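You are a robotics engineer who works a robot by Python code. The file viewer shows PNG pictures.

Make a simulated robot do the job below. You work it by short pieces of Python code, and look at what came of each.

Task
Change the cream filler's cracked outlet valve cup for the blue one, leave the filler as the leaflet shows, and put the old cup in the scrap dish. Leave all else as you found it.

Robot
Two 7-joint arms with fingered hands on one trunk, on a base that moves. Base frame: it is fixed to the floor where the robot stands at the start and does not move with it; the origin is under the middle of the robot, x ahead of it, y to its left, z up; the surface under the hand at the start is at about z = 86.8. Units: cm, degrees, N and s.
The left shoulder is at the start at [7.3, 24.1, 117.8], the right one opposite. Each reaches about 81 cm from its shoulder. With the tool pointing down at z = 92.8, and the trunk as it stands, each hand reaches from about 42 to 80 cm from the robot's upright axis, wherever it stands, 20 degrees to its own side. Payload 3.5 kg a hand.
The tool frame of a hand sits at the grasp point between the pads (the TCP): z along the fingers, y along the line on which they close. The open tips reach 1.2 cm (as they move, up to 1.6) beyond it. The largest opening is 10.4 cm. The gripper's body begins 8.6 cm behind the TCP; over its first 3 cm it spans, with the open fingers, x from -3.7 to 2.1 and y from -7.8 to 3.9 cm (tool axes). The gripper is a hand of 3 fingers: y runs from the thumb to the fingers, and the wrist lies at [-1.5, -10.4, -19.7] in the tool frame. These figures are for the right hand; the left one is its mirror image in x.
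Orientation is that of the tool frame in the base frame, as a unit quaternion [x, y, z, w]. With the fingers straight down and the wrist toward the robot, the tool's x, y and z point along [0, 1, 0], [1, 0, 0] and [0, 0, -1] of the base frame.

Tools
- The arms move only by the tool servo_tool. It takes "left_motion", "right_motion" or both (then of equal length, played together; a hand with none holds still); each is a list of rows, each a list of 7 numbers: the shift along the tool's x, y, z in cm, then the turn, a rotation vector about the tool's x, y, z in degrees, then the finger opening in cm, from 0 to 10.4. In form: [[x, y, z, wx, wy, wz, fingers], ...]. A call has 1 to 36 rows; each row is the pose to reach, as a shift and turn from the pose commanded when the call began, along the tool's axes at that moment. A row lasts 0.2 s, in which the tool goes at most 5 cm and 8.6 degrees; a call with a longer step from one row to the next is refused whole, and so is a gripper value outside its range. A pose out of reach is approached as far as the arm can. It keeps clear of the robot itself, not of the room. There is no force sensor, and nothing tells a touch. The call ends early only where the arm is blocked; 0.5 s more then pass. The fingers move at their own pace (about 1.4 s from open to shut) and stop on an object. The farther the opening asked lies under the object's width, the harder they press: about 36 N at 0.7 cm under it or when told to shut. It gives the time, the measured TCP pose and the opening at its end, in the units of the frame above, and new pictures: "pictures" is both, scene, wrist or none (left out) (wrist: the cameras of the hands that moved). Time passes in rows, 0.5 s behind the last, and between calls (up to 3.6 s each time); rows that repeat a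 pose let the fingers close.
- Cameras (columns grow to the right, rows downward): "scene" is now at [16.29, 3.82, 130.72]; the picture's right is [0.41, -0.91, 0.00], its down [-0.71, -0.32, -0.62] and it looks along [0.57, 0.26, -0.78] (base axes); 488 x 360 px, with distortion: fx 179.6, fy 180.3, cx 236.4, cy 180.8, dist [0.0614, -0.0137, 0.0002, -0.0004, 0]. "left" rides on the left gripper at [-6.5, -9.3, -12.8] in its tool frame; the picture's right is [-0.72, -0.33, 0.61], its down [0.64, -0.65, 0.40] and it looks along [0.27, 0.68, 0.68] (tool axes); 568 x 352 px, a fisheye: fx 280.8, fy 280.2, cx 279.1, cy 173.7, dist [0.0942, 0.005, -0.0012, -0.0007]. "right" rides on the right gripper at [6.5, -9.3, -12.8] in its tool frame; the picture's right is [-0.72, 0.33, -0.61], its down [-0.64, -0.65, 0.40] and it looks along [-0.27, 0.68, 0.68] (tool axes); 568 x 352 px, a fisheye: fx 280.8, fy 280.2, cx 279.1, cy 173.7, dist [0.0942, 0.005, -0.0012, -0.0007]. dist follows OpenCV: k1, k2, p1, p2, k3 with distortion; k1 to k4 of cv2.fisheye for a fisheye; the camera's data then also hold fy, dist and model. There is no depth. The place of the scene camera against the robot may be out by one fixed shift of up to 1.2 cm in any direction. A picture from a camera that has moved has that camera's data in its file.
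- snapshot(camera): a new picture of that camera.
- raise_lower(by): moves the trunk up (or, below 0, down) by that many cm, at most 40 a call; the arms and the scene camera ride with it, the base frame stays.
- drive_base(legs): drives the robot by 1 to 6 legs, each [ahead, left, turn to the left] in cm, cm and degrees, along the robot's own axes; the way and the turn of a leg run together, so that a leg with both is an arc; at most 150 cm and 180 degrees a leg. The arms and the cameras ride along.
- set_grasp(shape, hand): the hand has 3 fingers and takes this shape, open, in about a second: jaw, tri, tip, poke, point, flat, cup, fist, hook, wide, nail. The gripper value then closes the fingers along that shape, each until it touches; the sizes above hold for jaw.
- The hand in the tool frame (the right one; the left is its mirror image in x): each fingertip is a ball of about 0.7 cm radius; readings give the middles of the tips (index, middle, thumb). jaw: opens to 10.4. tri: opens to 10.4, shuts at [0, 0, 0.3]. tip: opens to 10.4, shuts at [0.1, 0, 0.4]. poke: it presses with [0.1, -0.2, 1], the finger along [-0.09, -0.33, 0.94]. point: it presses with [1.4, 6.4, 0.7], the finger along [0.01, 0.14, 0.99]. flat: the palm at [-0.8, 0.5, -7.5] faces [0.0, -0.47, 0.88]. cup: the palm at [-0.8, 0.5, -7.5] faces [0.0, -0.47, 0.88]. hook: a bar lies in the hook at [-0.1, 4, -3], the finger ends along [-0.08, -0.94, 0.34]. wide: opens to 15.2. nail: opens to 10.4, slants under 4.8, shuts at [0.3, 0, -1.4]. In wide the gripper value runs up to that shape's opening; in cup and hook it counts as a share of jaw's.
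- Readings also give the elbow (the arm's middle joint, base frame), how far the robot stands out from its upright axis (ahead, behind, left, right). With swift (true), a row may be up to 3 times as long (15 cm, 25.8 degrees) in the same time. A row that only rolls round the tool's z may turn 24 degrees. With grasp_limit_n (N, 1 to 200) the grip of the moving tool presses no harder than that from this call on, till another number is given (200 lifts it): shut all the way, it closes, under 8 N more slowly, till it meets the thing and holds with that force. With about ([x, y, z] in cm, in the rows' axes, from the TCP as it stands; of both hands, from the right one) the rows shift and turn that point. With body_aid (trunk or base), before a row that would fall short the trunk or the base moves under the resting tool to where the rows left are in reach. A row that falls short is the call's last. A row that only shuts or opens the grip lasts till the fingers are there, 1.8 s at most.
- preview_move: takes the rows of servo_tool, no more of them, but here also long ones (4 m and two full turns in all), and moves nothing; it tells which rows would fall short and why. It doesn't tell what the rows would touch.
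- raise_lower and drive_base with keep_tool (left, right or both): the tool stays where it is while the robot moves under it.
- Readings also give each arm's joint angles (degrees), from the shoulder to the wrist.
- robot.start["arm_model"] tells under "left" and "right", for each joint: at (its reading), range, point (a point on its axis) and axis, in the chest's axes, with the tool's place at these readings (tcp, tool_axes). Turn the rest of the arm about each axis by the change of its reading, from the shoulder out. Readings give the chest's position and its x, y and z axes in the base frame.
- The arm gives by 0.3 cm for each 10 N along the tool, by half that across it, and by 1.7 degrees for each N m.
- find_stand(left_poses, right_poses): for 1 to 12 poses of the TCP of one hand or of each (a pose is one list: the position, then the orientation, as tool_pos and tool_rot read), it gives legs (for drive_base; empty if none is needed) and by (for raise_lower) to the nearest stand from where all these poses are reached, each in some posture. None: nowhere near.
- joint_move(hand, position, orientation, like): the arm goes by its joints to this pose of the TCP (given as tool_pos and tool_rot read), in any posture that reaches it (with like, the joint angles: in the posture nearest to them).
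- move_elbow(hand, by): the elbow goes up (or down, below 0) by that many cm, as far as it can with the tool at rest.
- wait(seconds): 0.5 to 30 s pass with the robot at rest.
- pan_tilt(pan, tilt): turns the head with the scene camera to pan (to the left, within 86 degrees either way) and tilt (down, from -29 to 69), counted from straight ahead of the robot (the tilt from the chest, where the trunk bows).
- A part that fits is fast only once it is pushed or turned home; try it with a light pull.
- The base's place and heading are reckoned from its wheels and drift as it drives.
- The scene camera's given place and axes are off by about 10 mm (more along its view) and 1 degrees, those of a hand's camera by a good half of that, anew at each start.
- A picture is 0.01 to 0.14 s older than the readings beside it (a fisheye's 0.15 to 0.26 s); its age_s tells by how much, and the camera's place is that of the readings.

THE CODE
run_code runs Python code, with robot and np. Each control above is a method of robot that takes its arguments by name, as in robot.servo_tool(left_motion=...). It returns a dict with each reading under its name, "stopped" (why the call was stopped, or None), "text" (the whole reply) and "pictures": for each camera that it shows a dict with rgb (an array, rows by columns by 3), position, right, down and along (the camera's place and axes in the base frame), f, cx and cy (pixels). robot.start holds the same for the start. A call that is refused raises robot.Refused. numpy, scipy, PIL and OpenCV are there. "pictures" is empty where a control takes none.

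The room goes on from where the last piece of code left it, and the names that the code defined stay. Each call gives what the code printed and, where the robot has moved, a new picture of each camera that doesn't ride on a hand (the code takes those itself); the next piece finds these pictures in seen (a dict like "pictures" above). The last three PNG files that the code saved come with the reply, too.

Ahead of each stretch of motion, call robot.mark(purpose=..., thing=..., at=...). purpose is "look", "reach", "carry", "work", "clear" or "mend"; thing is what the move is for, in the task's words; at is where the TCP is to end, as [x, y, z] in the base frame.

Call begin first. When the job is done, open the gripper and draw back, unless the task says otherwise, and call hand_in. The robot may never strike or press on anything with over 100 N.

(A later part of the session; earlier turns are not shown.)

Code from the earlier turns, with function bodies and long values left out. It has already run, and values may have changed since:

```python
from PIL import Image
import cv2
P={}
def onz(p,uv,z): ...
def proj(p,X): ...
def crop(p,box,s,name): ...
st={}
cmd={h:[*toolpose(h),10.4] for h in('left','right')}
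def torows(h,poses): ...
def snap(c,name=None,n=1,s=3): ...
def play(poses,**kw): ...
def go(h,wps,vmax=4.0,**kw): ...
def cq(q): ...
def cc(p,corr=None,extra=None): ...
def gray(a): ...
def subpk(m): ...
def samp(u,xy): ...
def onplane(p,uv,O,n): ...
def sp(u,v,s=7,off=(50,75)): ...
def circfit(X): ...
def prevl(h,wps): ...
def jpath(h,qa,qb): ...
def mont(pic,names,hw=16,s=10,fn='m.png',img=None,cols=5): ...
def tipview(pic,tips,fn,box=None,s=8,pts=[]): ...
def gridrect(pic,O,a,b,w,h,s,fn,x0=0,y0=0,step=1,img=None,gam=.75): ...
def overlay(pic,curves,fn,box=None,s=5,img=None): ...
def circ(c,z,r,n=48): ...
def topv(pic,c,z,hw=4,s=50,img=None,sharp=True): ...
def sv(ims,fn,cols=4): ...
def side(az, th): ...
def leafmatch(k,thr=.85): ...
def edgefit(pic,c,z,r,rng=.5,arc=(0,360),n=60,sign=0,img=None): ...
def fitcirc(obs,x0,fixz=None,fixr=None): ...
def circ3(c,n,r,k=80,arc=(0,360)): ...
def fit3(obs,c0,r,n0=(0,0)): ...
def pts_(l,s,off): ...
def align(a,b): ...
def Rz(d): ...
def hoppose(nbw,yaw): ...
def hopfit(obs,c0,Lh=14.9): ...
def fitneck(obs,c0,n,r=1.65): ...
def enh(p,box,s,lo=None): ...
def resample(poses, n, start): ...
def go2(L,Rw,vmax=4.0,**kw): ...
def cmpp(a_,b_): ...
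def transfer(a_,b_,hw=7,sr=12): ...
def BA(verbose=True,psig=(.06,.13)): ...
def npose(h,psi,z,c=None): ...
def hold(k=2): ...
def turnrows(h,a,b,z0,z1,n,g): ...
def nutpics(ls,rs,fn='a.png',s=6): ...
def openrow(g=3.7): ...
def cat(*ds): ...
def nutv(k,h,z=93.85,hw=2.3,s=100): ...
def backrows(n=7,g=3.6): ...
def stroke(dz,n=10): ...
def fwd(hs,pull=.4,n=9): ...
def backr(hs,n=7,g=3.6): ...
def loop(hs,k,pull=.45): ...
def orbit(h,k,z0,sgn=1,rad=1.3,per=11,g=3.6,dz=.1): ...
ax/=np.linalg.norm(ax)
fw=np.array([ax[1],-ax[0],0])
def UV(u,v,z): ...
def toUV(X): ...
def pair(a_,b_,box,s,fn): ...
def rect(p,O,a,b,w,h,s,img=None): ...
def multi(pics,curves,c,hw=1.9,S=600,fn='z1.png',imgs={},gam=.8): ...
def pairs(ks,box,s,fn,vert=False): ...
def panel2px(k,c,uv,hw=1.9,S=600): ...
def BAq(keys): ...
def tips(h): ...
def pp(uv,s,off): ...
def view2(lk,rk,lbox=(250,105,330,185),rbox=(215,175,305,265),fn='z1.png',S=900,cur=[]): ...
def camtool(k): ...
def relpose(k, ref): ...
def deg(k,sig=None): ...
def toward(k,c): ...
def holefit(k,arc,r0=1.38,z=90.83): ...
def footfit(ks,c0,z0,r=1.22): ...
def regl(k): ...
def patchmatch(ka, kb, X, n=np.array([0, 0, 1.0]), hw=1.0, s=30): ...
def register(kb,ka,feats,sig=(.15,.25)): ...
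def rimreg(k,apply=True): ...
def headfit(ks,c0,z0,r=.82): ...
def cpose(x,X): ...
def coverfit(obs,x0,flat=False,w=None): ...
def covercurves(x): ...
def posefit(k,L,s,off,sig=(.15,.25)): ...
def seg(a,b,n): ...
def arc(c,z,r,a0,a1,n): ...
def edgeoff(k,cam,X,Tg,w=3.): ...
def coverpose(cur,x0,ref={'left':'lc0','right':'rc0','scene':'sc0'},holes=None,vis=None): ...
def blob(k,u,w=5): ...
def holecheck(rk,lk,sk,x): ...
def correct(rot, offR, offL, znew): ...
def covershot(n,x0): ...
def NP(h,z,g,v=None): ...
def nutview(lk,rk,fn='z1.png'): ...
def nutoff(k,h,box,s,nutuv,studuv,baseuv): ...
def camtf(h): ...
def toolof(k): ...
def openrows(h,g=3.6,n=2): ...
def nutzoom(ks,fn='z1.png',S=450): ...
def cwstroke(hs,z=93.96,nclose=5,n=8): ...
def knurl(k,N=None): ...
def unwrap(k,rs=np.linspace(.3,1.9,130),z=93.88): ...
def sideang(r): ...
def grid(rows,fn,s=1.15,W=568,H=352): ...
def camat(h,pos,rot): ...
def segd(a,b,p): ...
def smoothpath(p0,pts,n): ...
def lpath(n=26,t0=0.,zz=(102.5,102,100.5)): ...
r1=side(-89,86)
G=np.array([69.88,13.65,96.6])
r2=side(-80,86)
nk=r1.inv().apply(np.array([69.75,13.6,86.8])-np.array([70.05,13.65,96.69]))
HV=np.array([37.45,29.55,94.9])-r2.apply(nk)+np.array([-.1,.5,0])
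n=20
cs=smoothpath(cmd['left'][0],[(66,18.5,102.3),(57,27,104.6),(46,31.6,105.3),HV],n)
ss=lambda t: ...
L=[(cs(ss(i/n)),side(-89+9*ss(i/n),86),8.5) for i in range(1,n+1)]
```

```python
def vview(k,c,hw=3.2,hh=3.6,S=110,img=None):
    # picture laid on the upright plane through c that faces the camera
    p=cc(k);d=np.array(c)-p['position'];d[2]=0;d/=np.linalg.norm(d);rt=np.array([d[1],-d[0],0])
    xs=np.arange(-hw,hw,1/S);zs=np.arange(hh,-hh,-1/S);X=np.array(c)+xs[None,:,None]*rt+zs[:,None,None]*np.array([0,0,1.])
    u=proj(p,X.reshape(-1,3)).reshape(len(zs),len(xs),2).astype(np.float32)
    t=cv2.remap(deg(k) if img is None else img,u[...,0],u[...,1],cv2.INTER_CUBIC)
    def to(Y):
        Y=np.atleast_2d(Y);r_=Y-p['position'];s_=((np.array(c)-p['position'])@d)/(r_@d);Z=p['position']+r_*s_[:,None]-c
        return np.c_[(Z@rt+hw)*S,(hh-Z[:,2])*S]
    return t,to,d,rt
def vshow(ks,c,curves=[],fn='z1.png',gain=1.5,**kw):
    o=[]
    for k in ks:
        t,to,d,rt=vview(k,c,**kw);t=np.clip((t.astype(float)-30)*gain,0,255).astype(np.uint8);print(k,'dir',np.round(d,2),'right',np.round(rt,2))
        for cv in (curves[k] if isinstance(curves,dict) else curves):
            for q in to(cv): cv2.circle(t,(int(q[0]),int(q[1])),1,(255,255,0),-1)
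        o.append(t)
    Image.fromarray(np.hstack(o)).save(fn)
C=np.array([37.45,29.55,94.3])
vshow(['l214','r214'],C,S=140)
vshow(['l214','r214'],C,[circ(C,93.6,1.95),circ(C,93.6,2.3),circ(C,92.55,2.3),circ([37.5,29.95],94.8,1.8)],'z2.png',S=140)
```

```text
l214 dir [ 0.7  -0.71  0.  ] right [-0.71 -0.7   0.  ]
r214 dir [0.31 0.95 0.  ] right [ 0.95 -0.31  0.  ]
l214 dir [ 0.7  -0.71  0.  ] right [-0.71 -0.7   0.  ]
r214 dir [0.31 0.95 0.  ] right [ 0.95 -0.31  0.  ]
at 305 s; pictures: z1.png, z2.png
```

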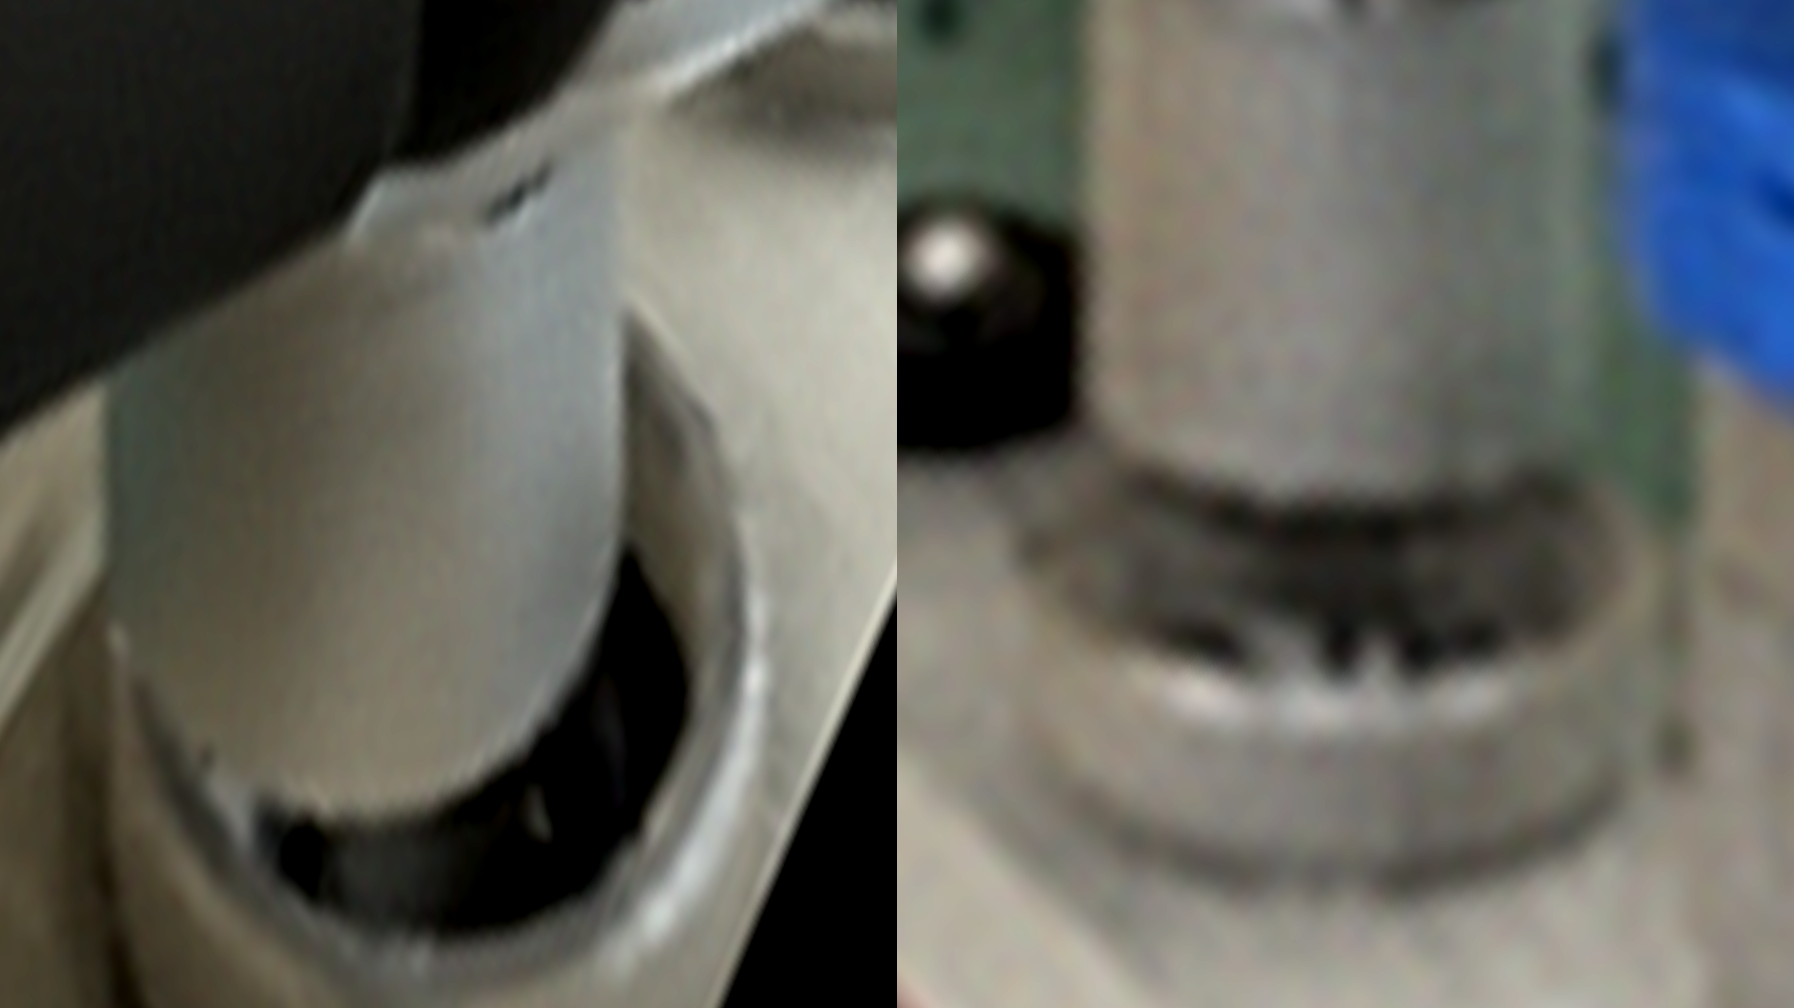

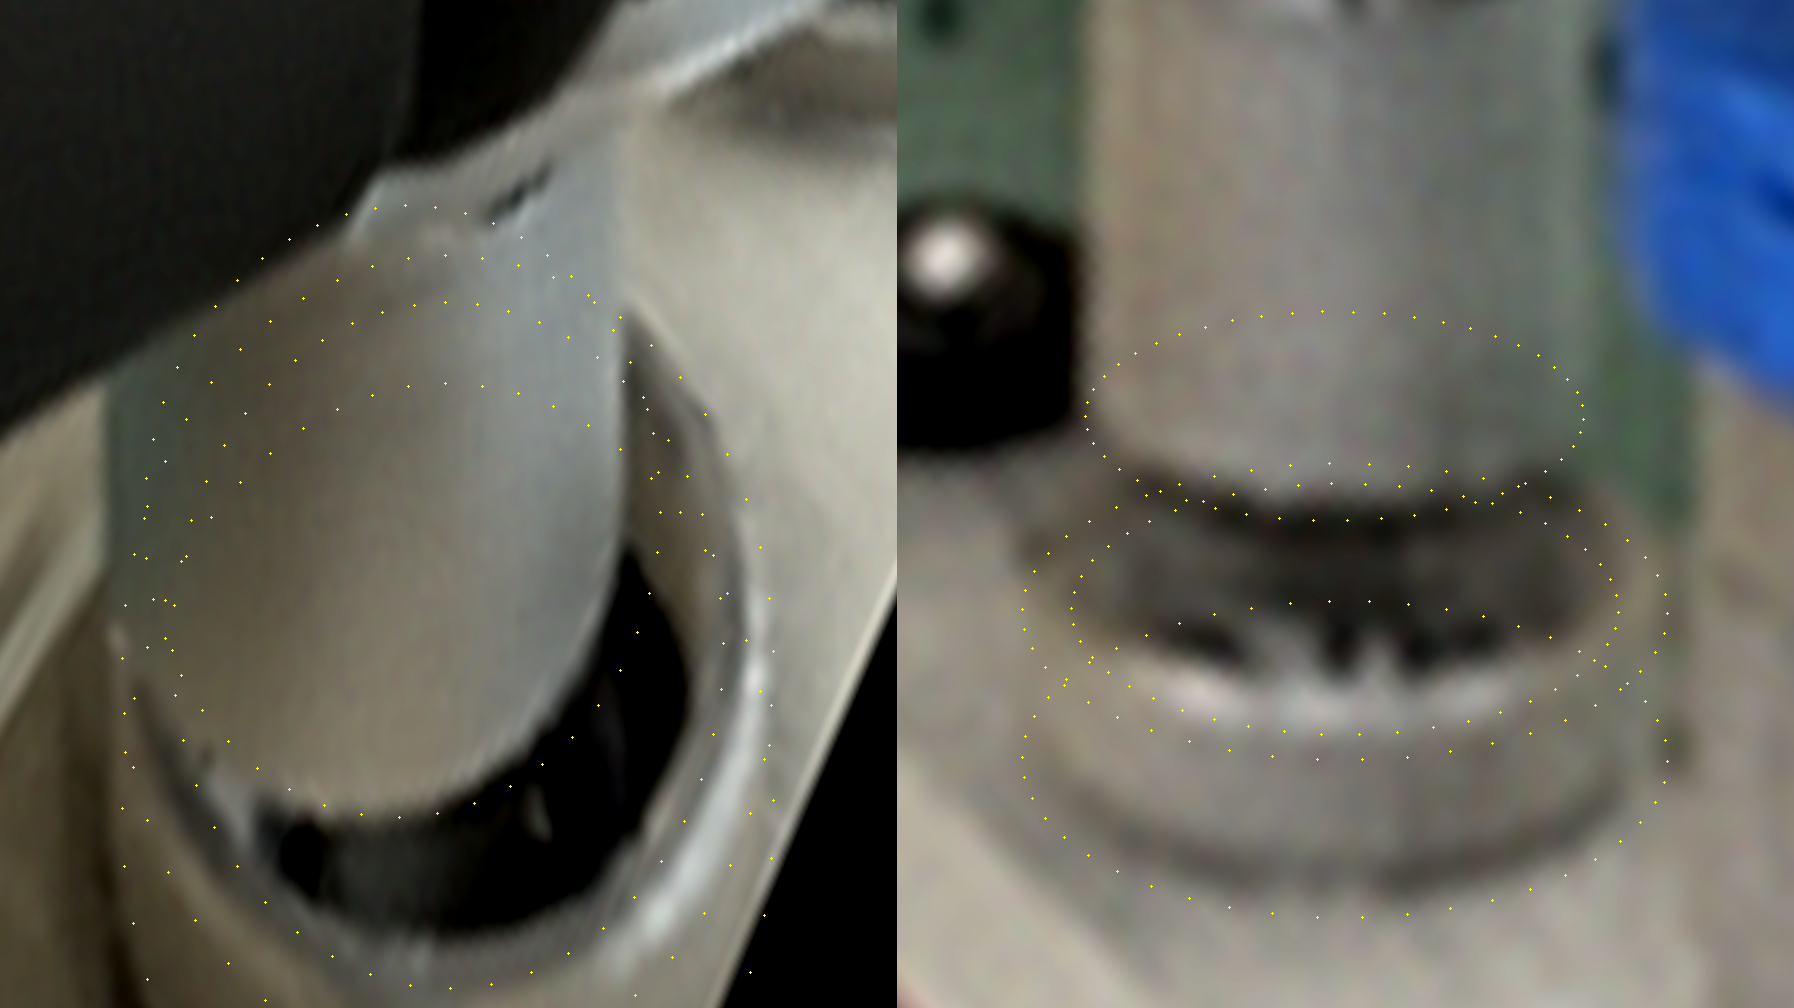

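```python
H2=cmd['left'][0]+[-.22,-.56,-.5]
robot.mark(purpose='carry',thing='hopper',at=(H2-[0,0,2]).tolist())
r=go('left',[(H2,r2,8.5,.4)]+hold(2),grasp_limit_n=25)
snap('left','l215',8,0);snap('right','r215',10,0)
vshow(['l215','r215'],C,S=140)
```

```text
left pos [ 37.51  29.73 104.26] err [ 0.09  0.14 -0.03] rerr [0.19 0.06 0.16] open 9.54 J [-33.7, 46.2, 39.5, 126.8, 131.9, -40.1, 15.9]
l215 dir [ 0.73 -0.68  0.  ] right [-0.68 -0.73  0.  ]
r215 dir [0.31 0.95 0.  ] right [ 0.95 -0.31  0.  ]
at 306 s; pictures: scene, z1.png
```

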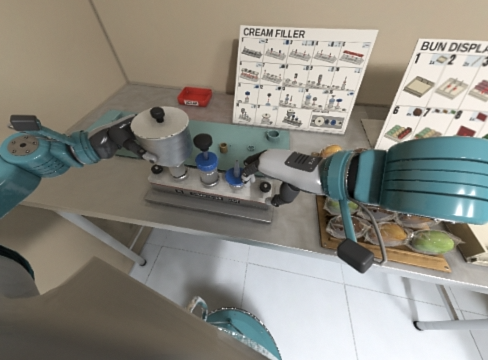

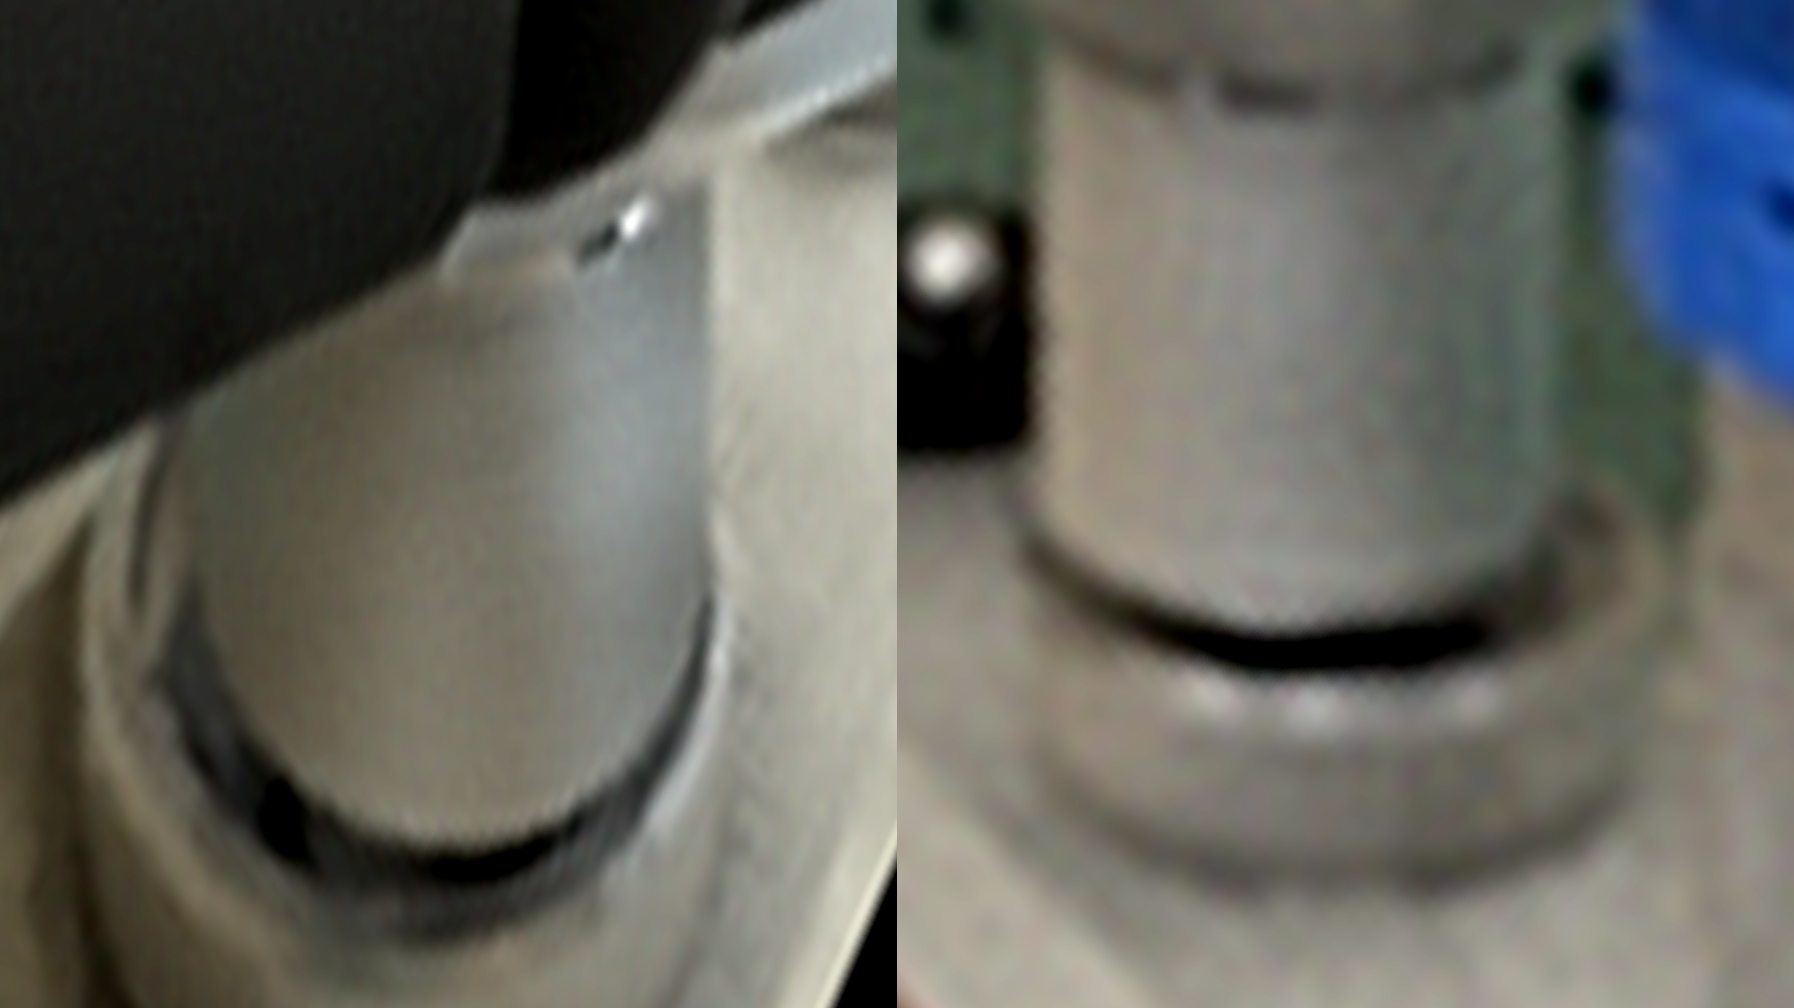

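```python
H3=cmd['left'][0]+[.3,.05,-.1]
r=go('left',[(H3,r2,8.5,.2)]+hold(2),grasp_limit_n=25)
snap('left','l216',8,0);snap('right','r216',10,0)
vshow(['l216','r216'],C,S=140)
```

```text
left pos [ 37.83  29.59 104.24] err [ 0.11 -0.05  0.05] rerr [0.31 0.08 0.05] open 9.51 J [-33.1, 46.7, 38.8, 126.4, 131.8, -39.8, 16.0]
l216 dir [ 0.72 -0.69  0.  ] right [-0.69 -0.72  0.  ]
r216 dir [0.31 0.95 0.  ] right [ 0.95 -0.31  0.  ]
at 307 s; pictures: scene, z1.png
```

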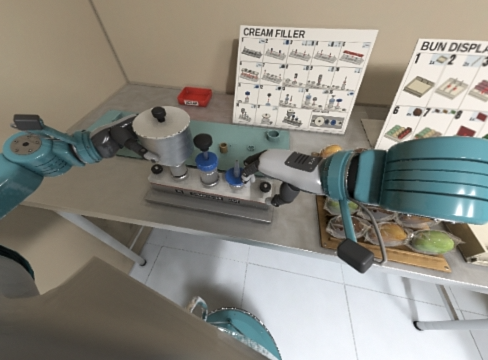

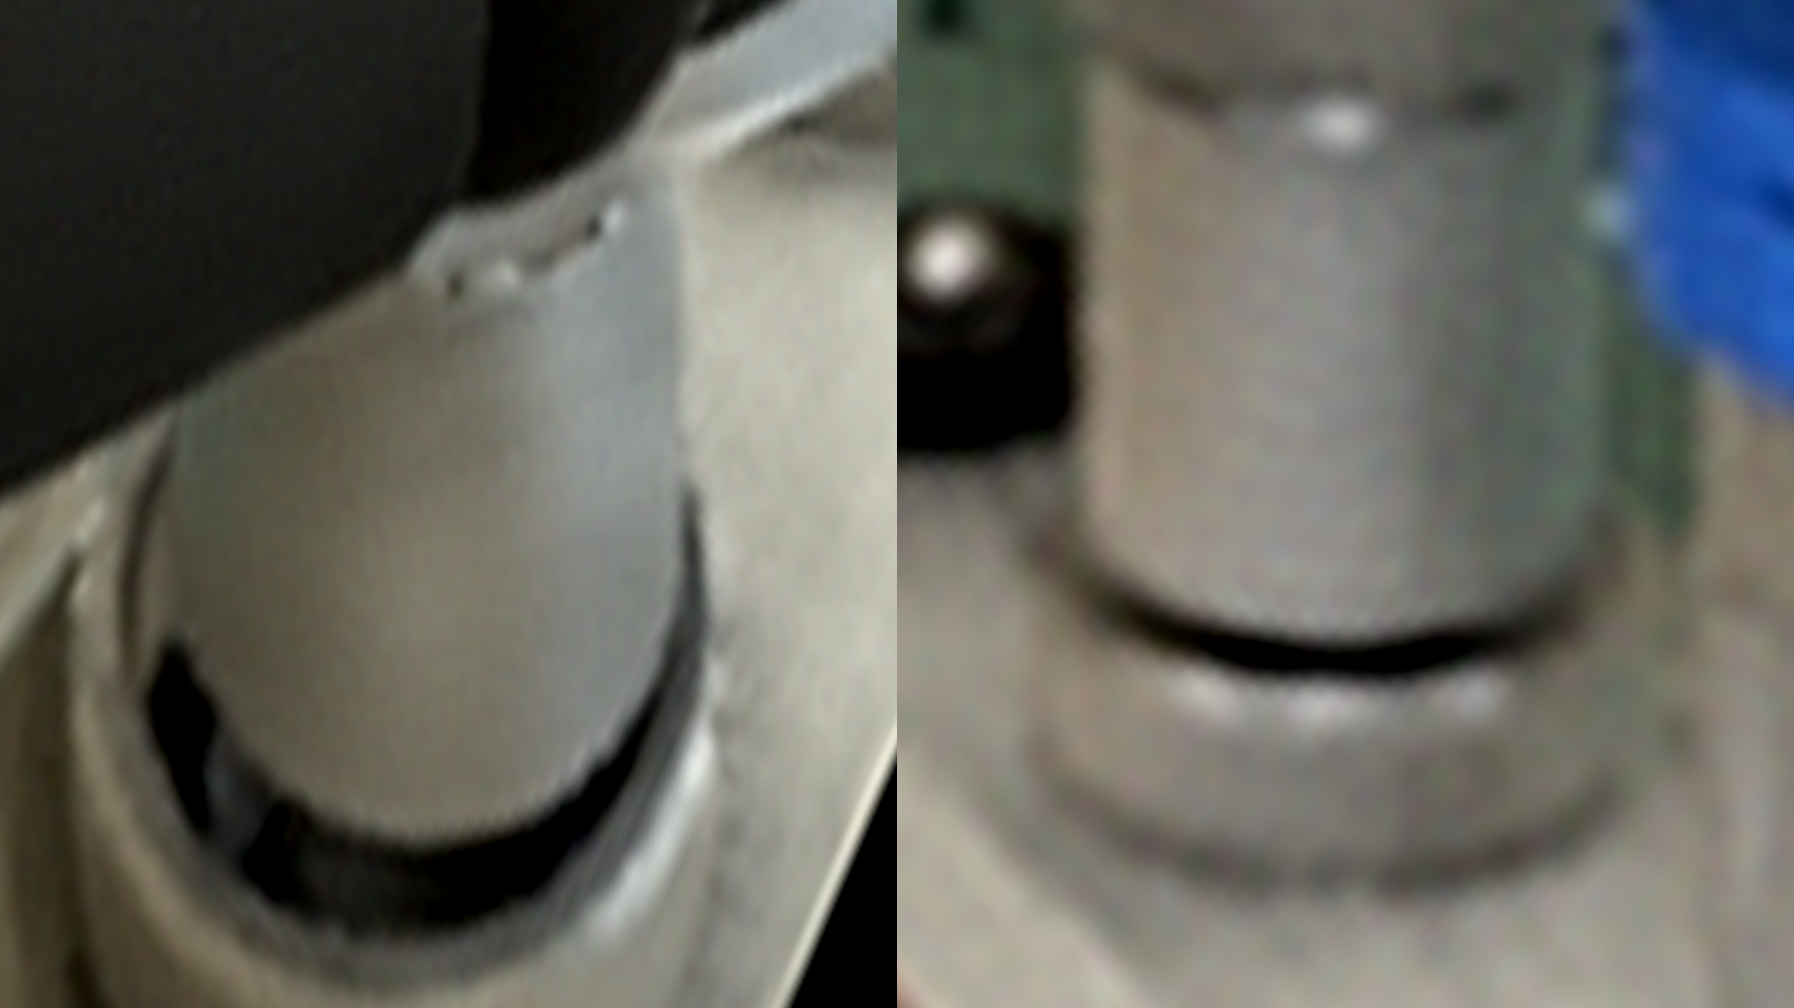

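```python
H4=cmd['left'][0]+[.1,.18,-.15]
r=go('left',[(H4,r2,8.5,.3),(H4+[.02,0,-.6],r2,8.5,.2)]+hold(2),grasp_limit_n=25)
snap('left','l217',8,0);snap('right','r217',10,0);print(st['left_fingertips'])
vshow(['l217','r217'],C,S=140)
```

```text
left pos [ 37.79  29.84 103.34] err [-0.05  0.02 -0.1 ] rerr [0.19 0.06 0.16] open 9.37 J [-32.2, 45.9, 37.5, 125.1, 131.8, -40.6, 14.5]
[[-0.63, 4.72, 0.38], [1.11, 4.76, 0.43], [0.08, -5.7, 0.23]]
l217 dir [ 0.71 -0.7   0.  ] right [-0.7  -0.71  0.  ]
r217 dir [0.31 0.95 0.  ] right [ 0.95 -0.31  0.  ]
at 308 s; pictures: scene, z1.png
```

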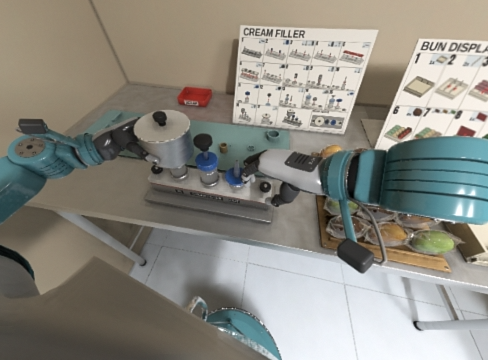

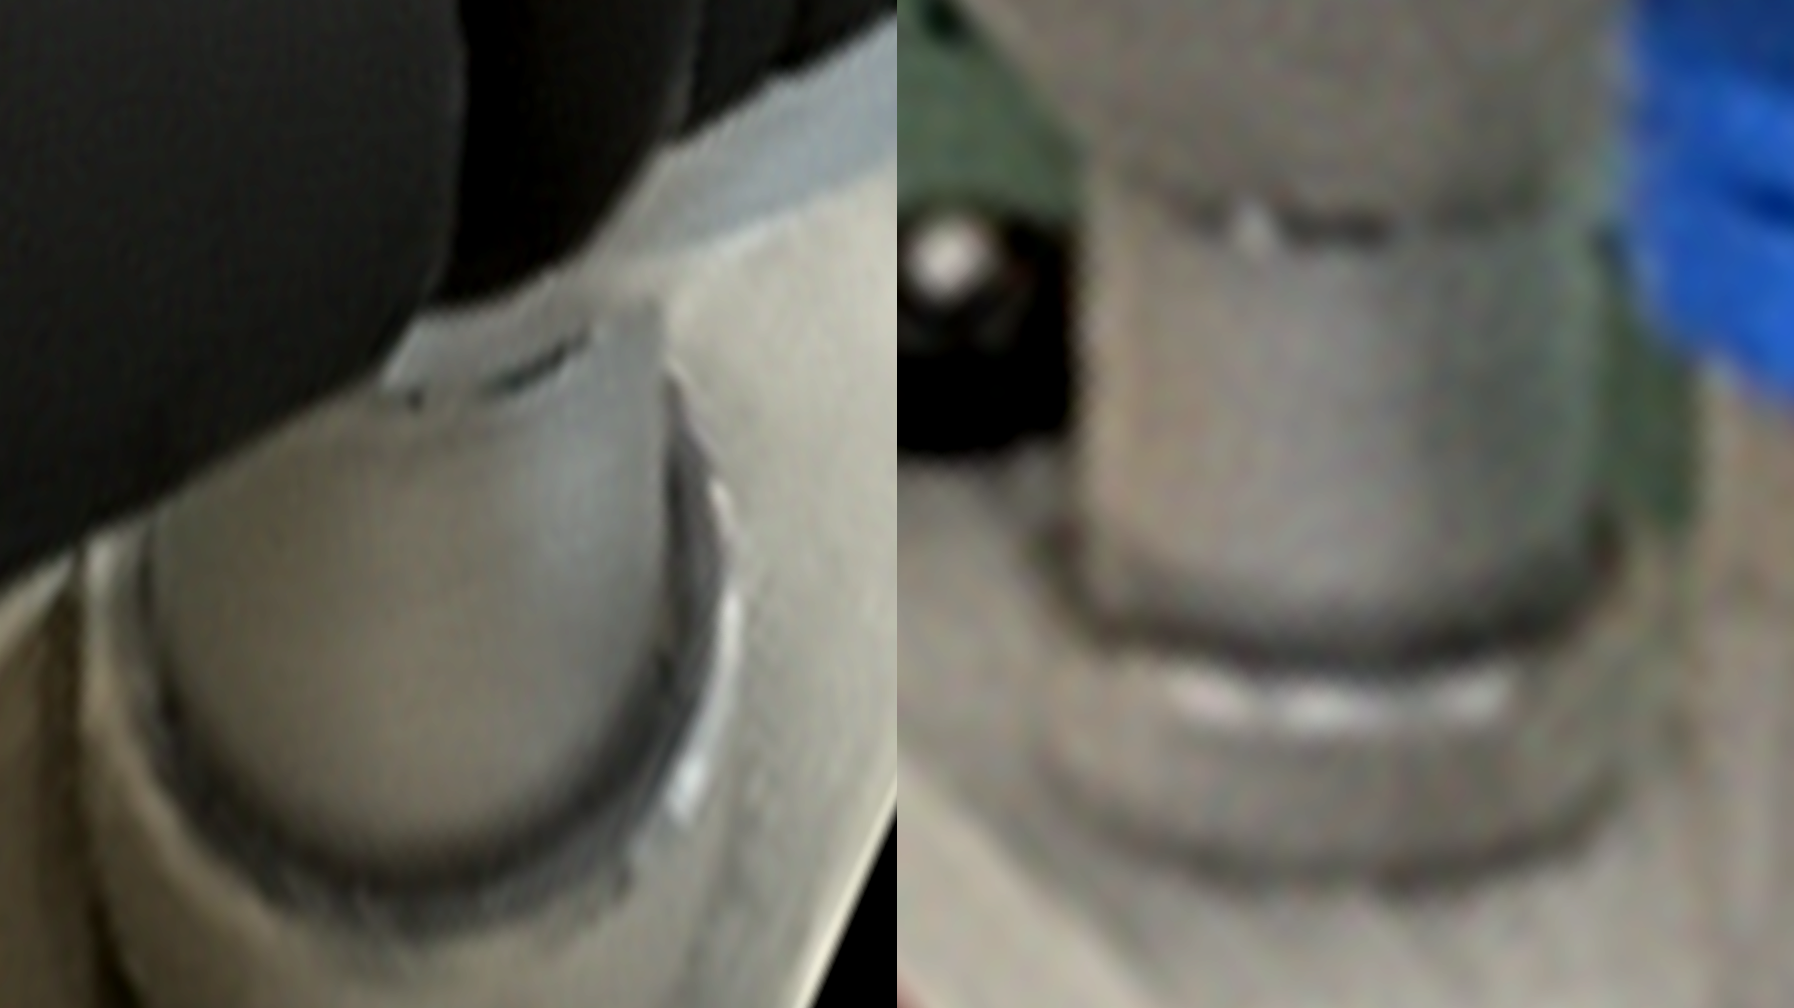

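```python
H5=cmd['left'][0].copy();H5[2]=102.25
r=go('left',[(H5,r2,8.5,.3)]+hold(2),grasp_limit_n=25)
snap('left','l218',8,2);snap('right','r218',10,0);snap('scene','s218',6,0);print(st['left_fingertips'])
vshow(['l218','r218'],C,S=140)
pairs(['l217','l218'],(150,80,450,352),3,'z2.png')
```

```text
left pos [ 37.99  30.03 102.46] err [0.15 0.21 0.21] rerr [ 0.17 -0.34  0.21] open 9.31 J [-31.6, 45.4, 36.0, 123.8, 132.5, -41.1, 12.0]
[[-0.63, 4.59, 0.3], [0.99, 4.67, 0.51], [-0.12, -5.78, 0.3]]
l218 dir [ 0.71 -0.71  0.  ] right [-0.71 -0.71  0.  ]
r218 dir [0.31 0.95 0.  ] right [ 0.95 -0.31  0.  ]
at 310 s; pictures: scene, l218.png, z1.png, z2.png
```

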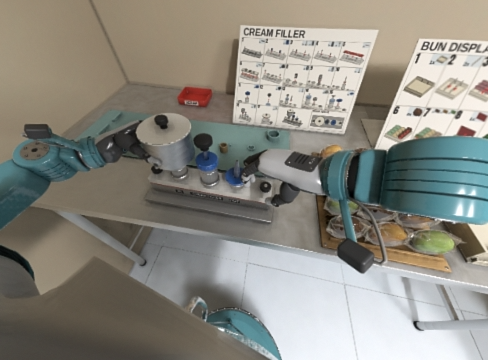

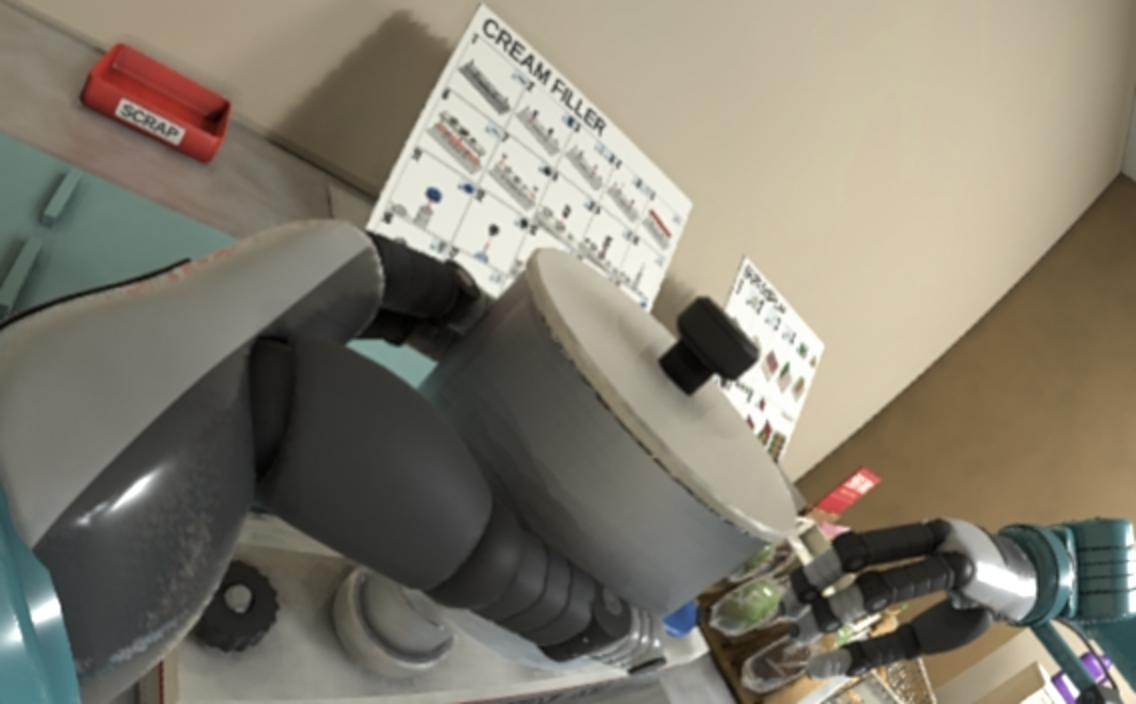

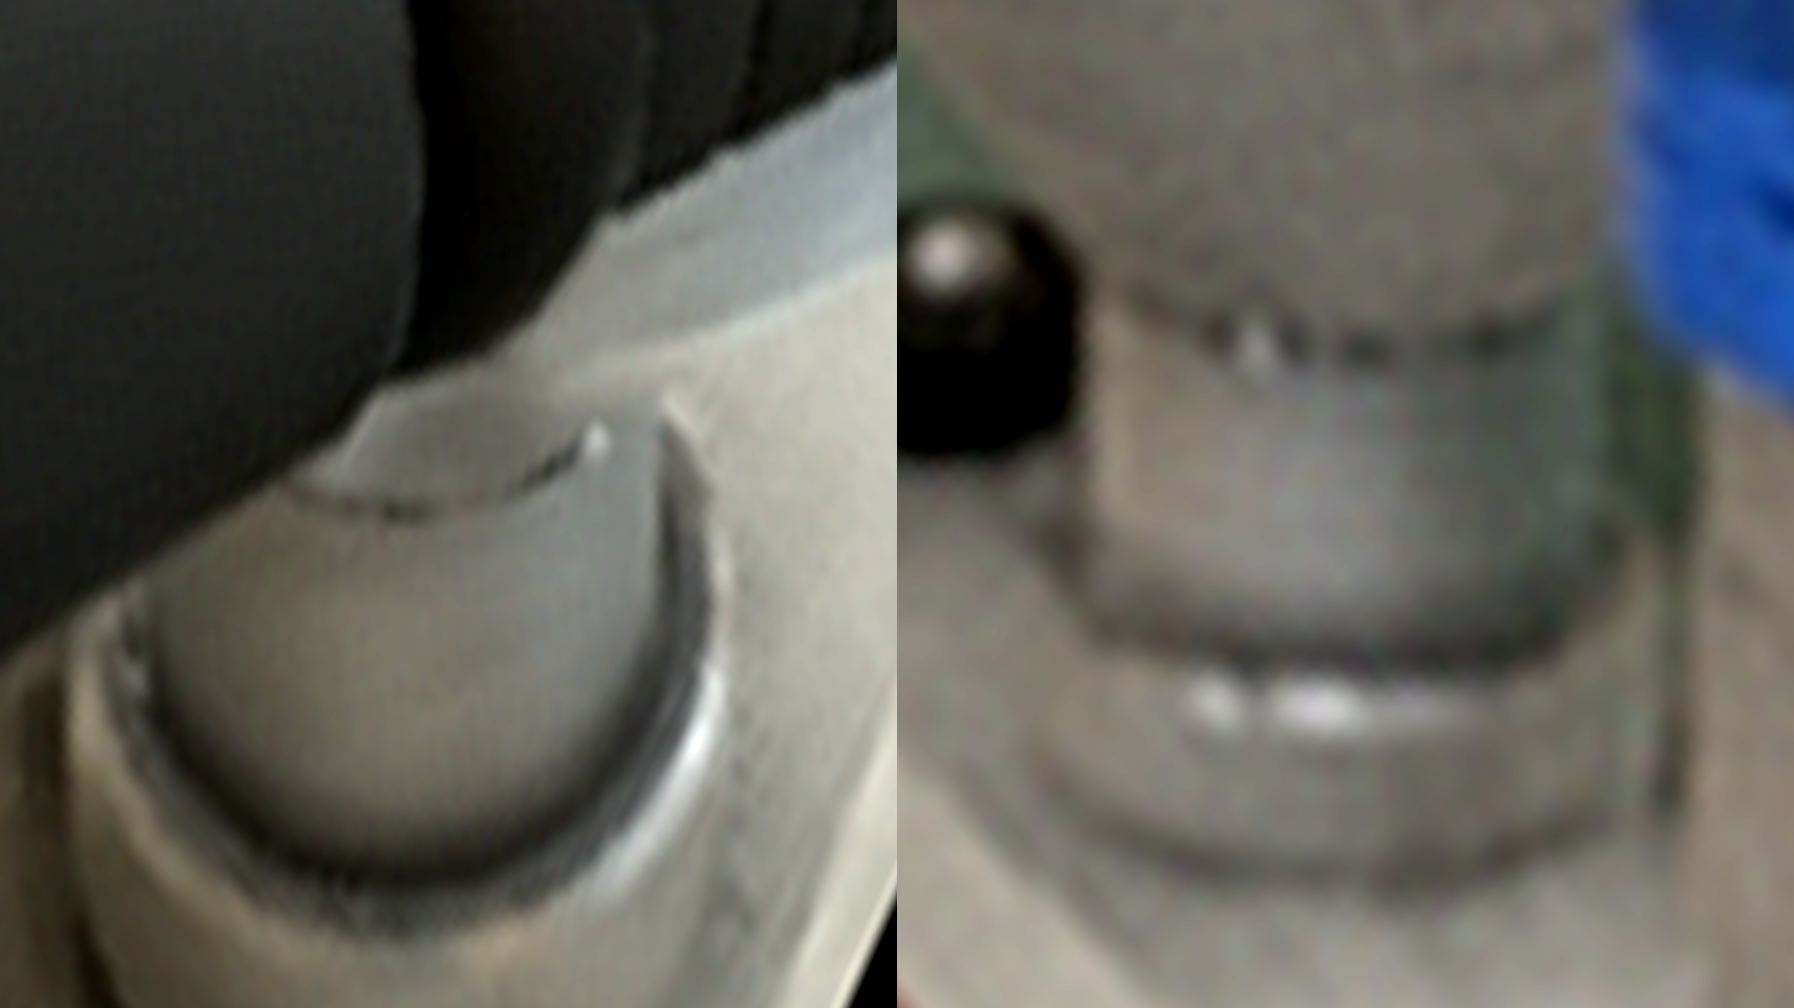

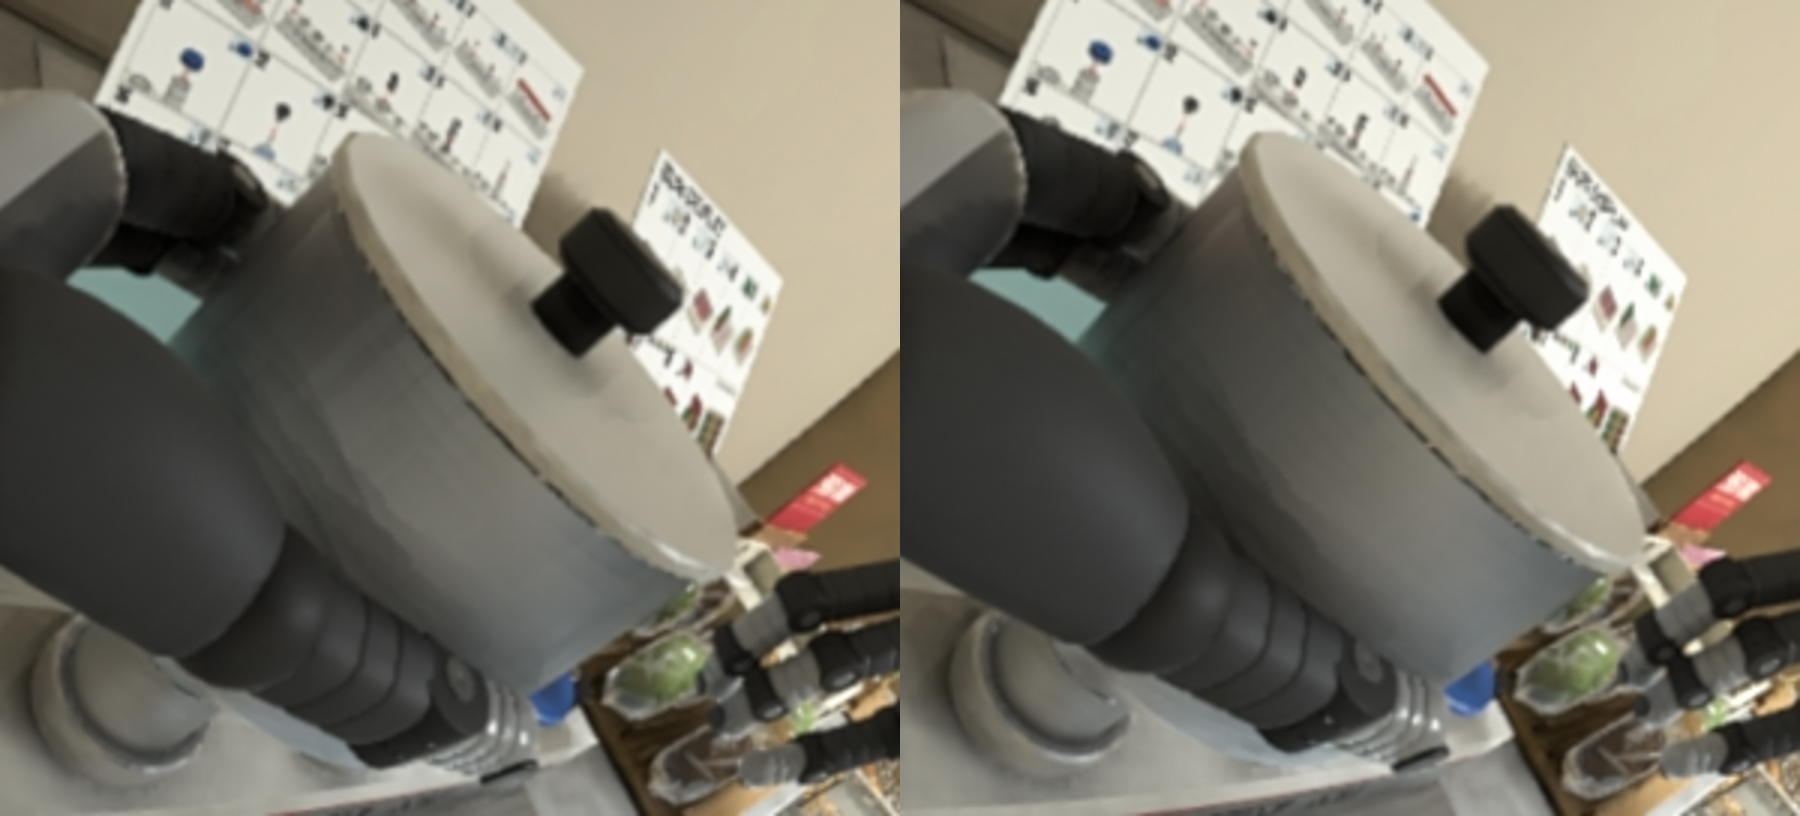

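```python
vshow(['l2','l3','l218','r3'],C+[0,0,.5],S=70,hh=4.5,hw=3.4)
for k in ('l2','l3','l218'):
    e=edgefit(k,[37.5,29.6],107.1,5.25,.7,arc=(0,360),n=120);y,m=fit3([(k,e,0,5.25)],np.array([37.5,29.6,107.1]),5.25);print(k,y,m)
o=[]
for k in ('s1','s0','s2','s218'):
    print(k,P[k]['position']);t,to,d,rt=vview(k,[37.45,29.55,100],hw=8,hh=14,S=30);o.append(t)
Image.fromarray(np.hstack(o)).save('z2.png')
```

```text
l2 dir [ 0.82 -0.58  0.  ] right [-0.58 -0.82  0.  ]
l3 dir [ 0.82 -0.58  0.  ] right [-0.58 -0.82  0.  ]
l218 dir [ 0.71 -0.71  0.  ] right [-0.71 -0.71  0.  ]
r3 dir [0.07 1.   0.  ] right [ 1.   -0.07  0.  ]
l2 [ 37.63  29.55 107.    -0.02  -0.02] 0.10370853907335995
l3 [ 37.29  29.34 107.07  -0.03  -0.03] 0.11846179348087835
l218 [ 37.26  29.8  107.14  -0.01   0.01] 0.15921267632119346
s1 [ 16.31   3.82 130.65]
s0 [ 16.29   3.82 130.72]
s2 [ 16.32   3.82 130.67]
s218 [ 16.51   3.86 130.1 ]
at 310 s; pictures: z1.png, z2.png
```

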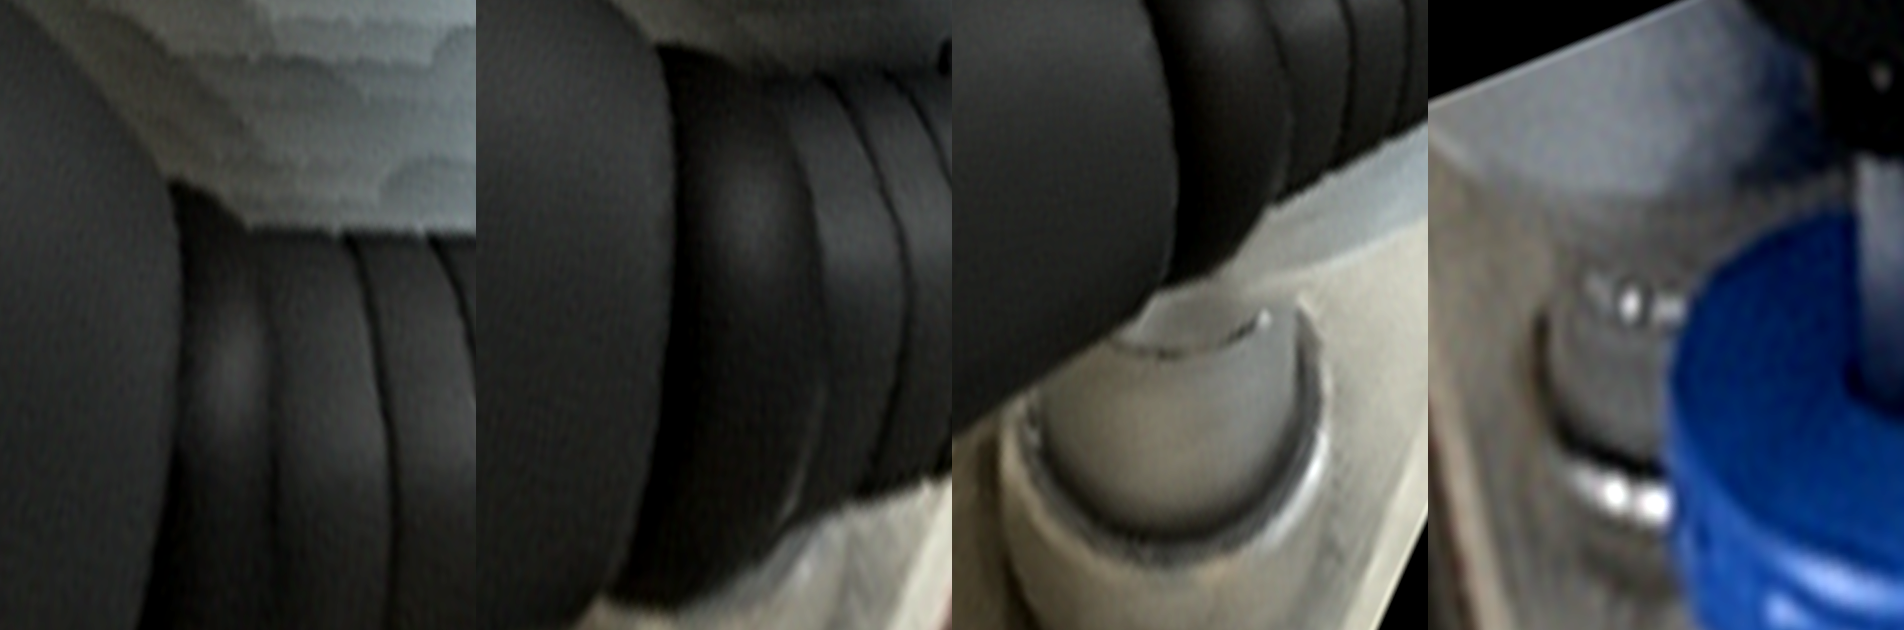

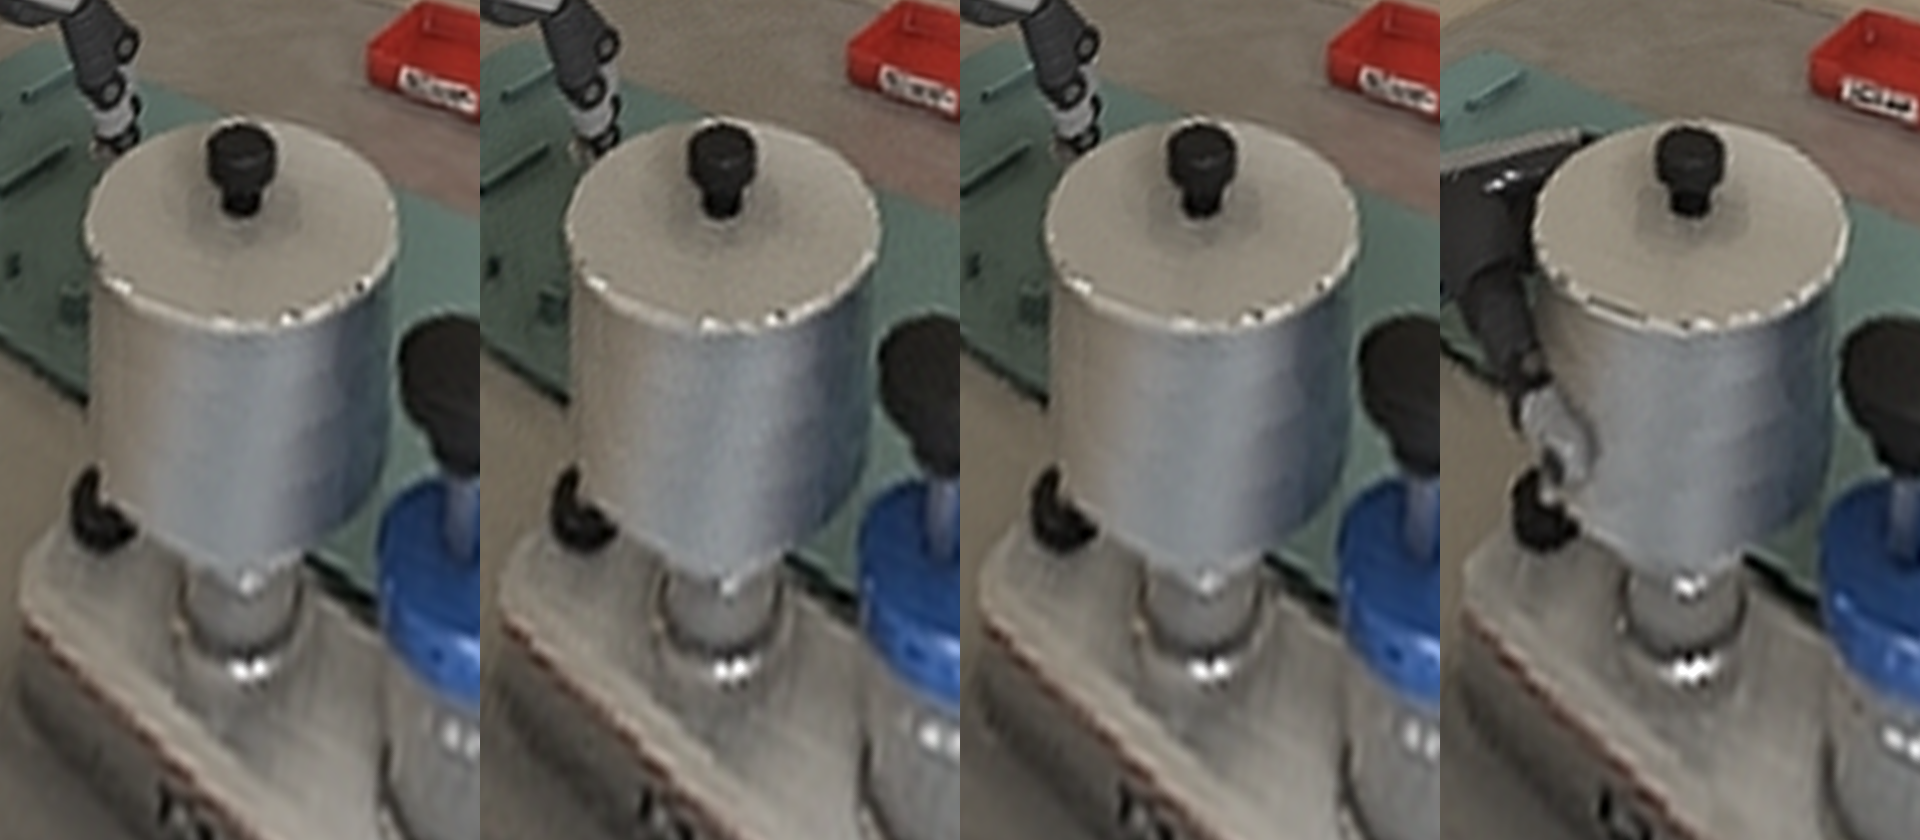

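```python
def uv(p): return np.round([p[:2]@ax[:2],p[:2]@fw[:2]],1)
for k,u,z,nm in [('s218',(130,84),86.4,'back-left corner'),('r212',(155,16),86.4,'front-left corner'),('s218',(100,211),86.4,'front edge'),('s218',(300,247),86.4,'front edge'),('r212',(100,260),86.4,'front edge'),('s218',(141,264),0,'left foot'),('r212',(66,209),0,'left foot'),('s218',(418,326),0,'right foot'),('r212',(10,180),0,'wall foot'),('r212',(95,206),0,'wall foot'),('s218',(50,150),86.4,'left end'),('s218',(235,310),20,'base front')]:
    p=np.array(onz(cc(k),np.array([u],float),z)).reshape(-1);print(nm,np.round(p,1),uv(p))
crop(P['l218'],(20,5,140,100),8,'z1.png');crop(P['l210'],(0,0,568,352),1,'tmp.png');crop(P['l14'],(0,0,568,352),1,'tmp.png')
crop(P['s218'],(165,75,225,120),14,'z2.png');crop(P['l6'],(30,70,160,160),8,'z3.png')
```

```text
back-left corner [79.4 90.1 86.4] [70.  97.6]
front-left corner [15.2 73.5 86.4] [68.2 31.3]
front edge [22.6 45.3 86.4] [39.1 32.2]
front edge [34.7 -4.1 86.4] [-11.7  32.9]
front edge [29.9  9.8 86.4] [ 2.8 31.4]
left foot [19.1 73.6  0. ] [67.4 35.1]
left foot [20.2 72.8 -0. ] [66.4 36. ]
right foot [ 58.7 -85.    0. ] [-96.   38.1]
wall foot [-5.4 71.8  0. ] [71.2 10.9]
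wall foot [30.4 81.3  0. ] [72.4 47.8]
left end [32.4 78.3 86.4] [69.1 49.2]
base front [21.3  6.6 20. ] [ 1.6 22.2]
at 310 s; pictures: tmp.png, z2.png, z3.png
```

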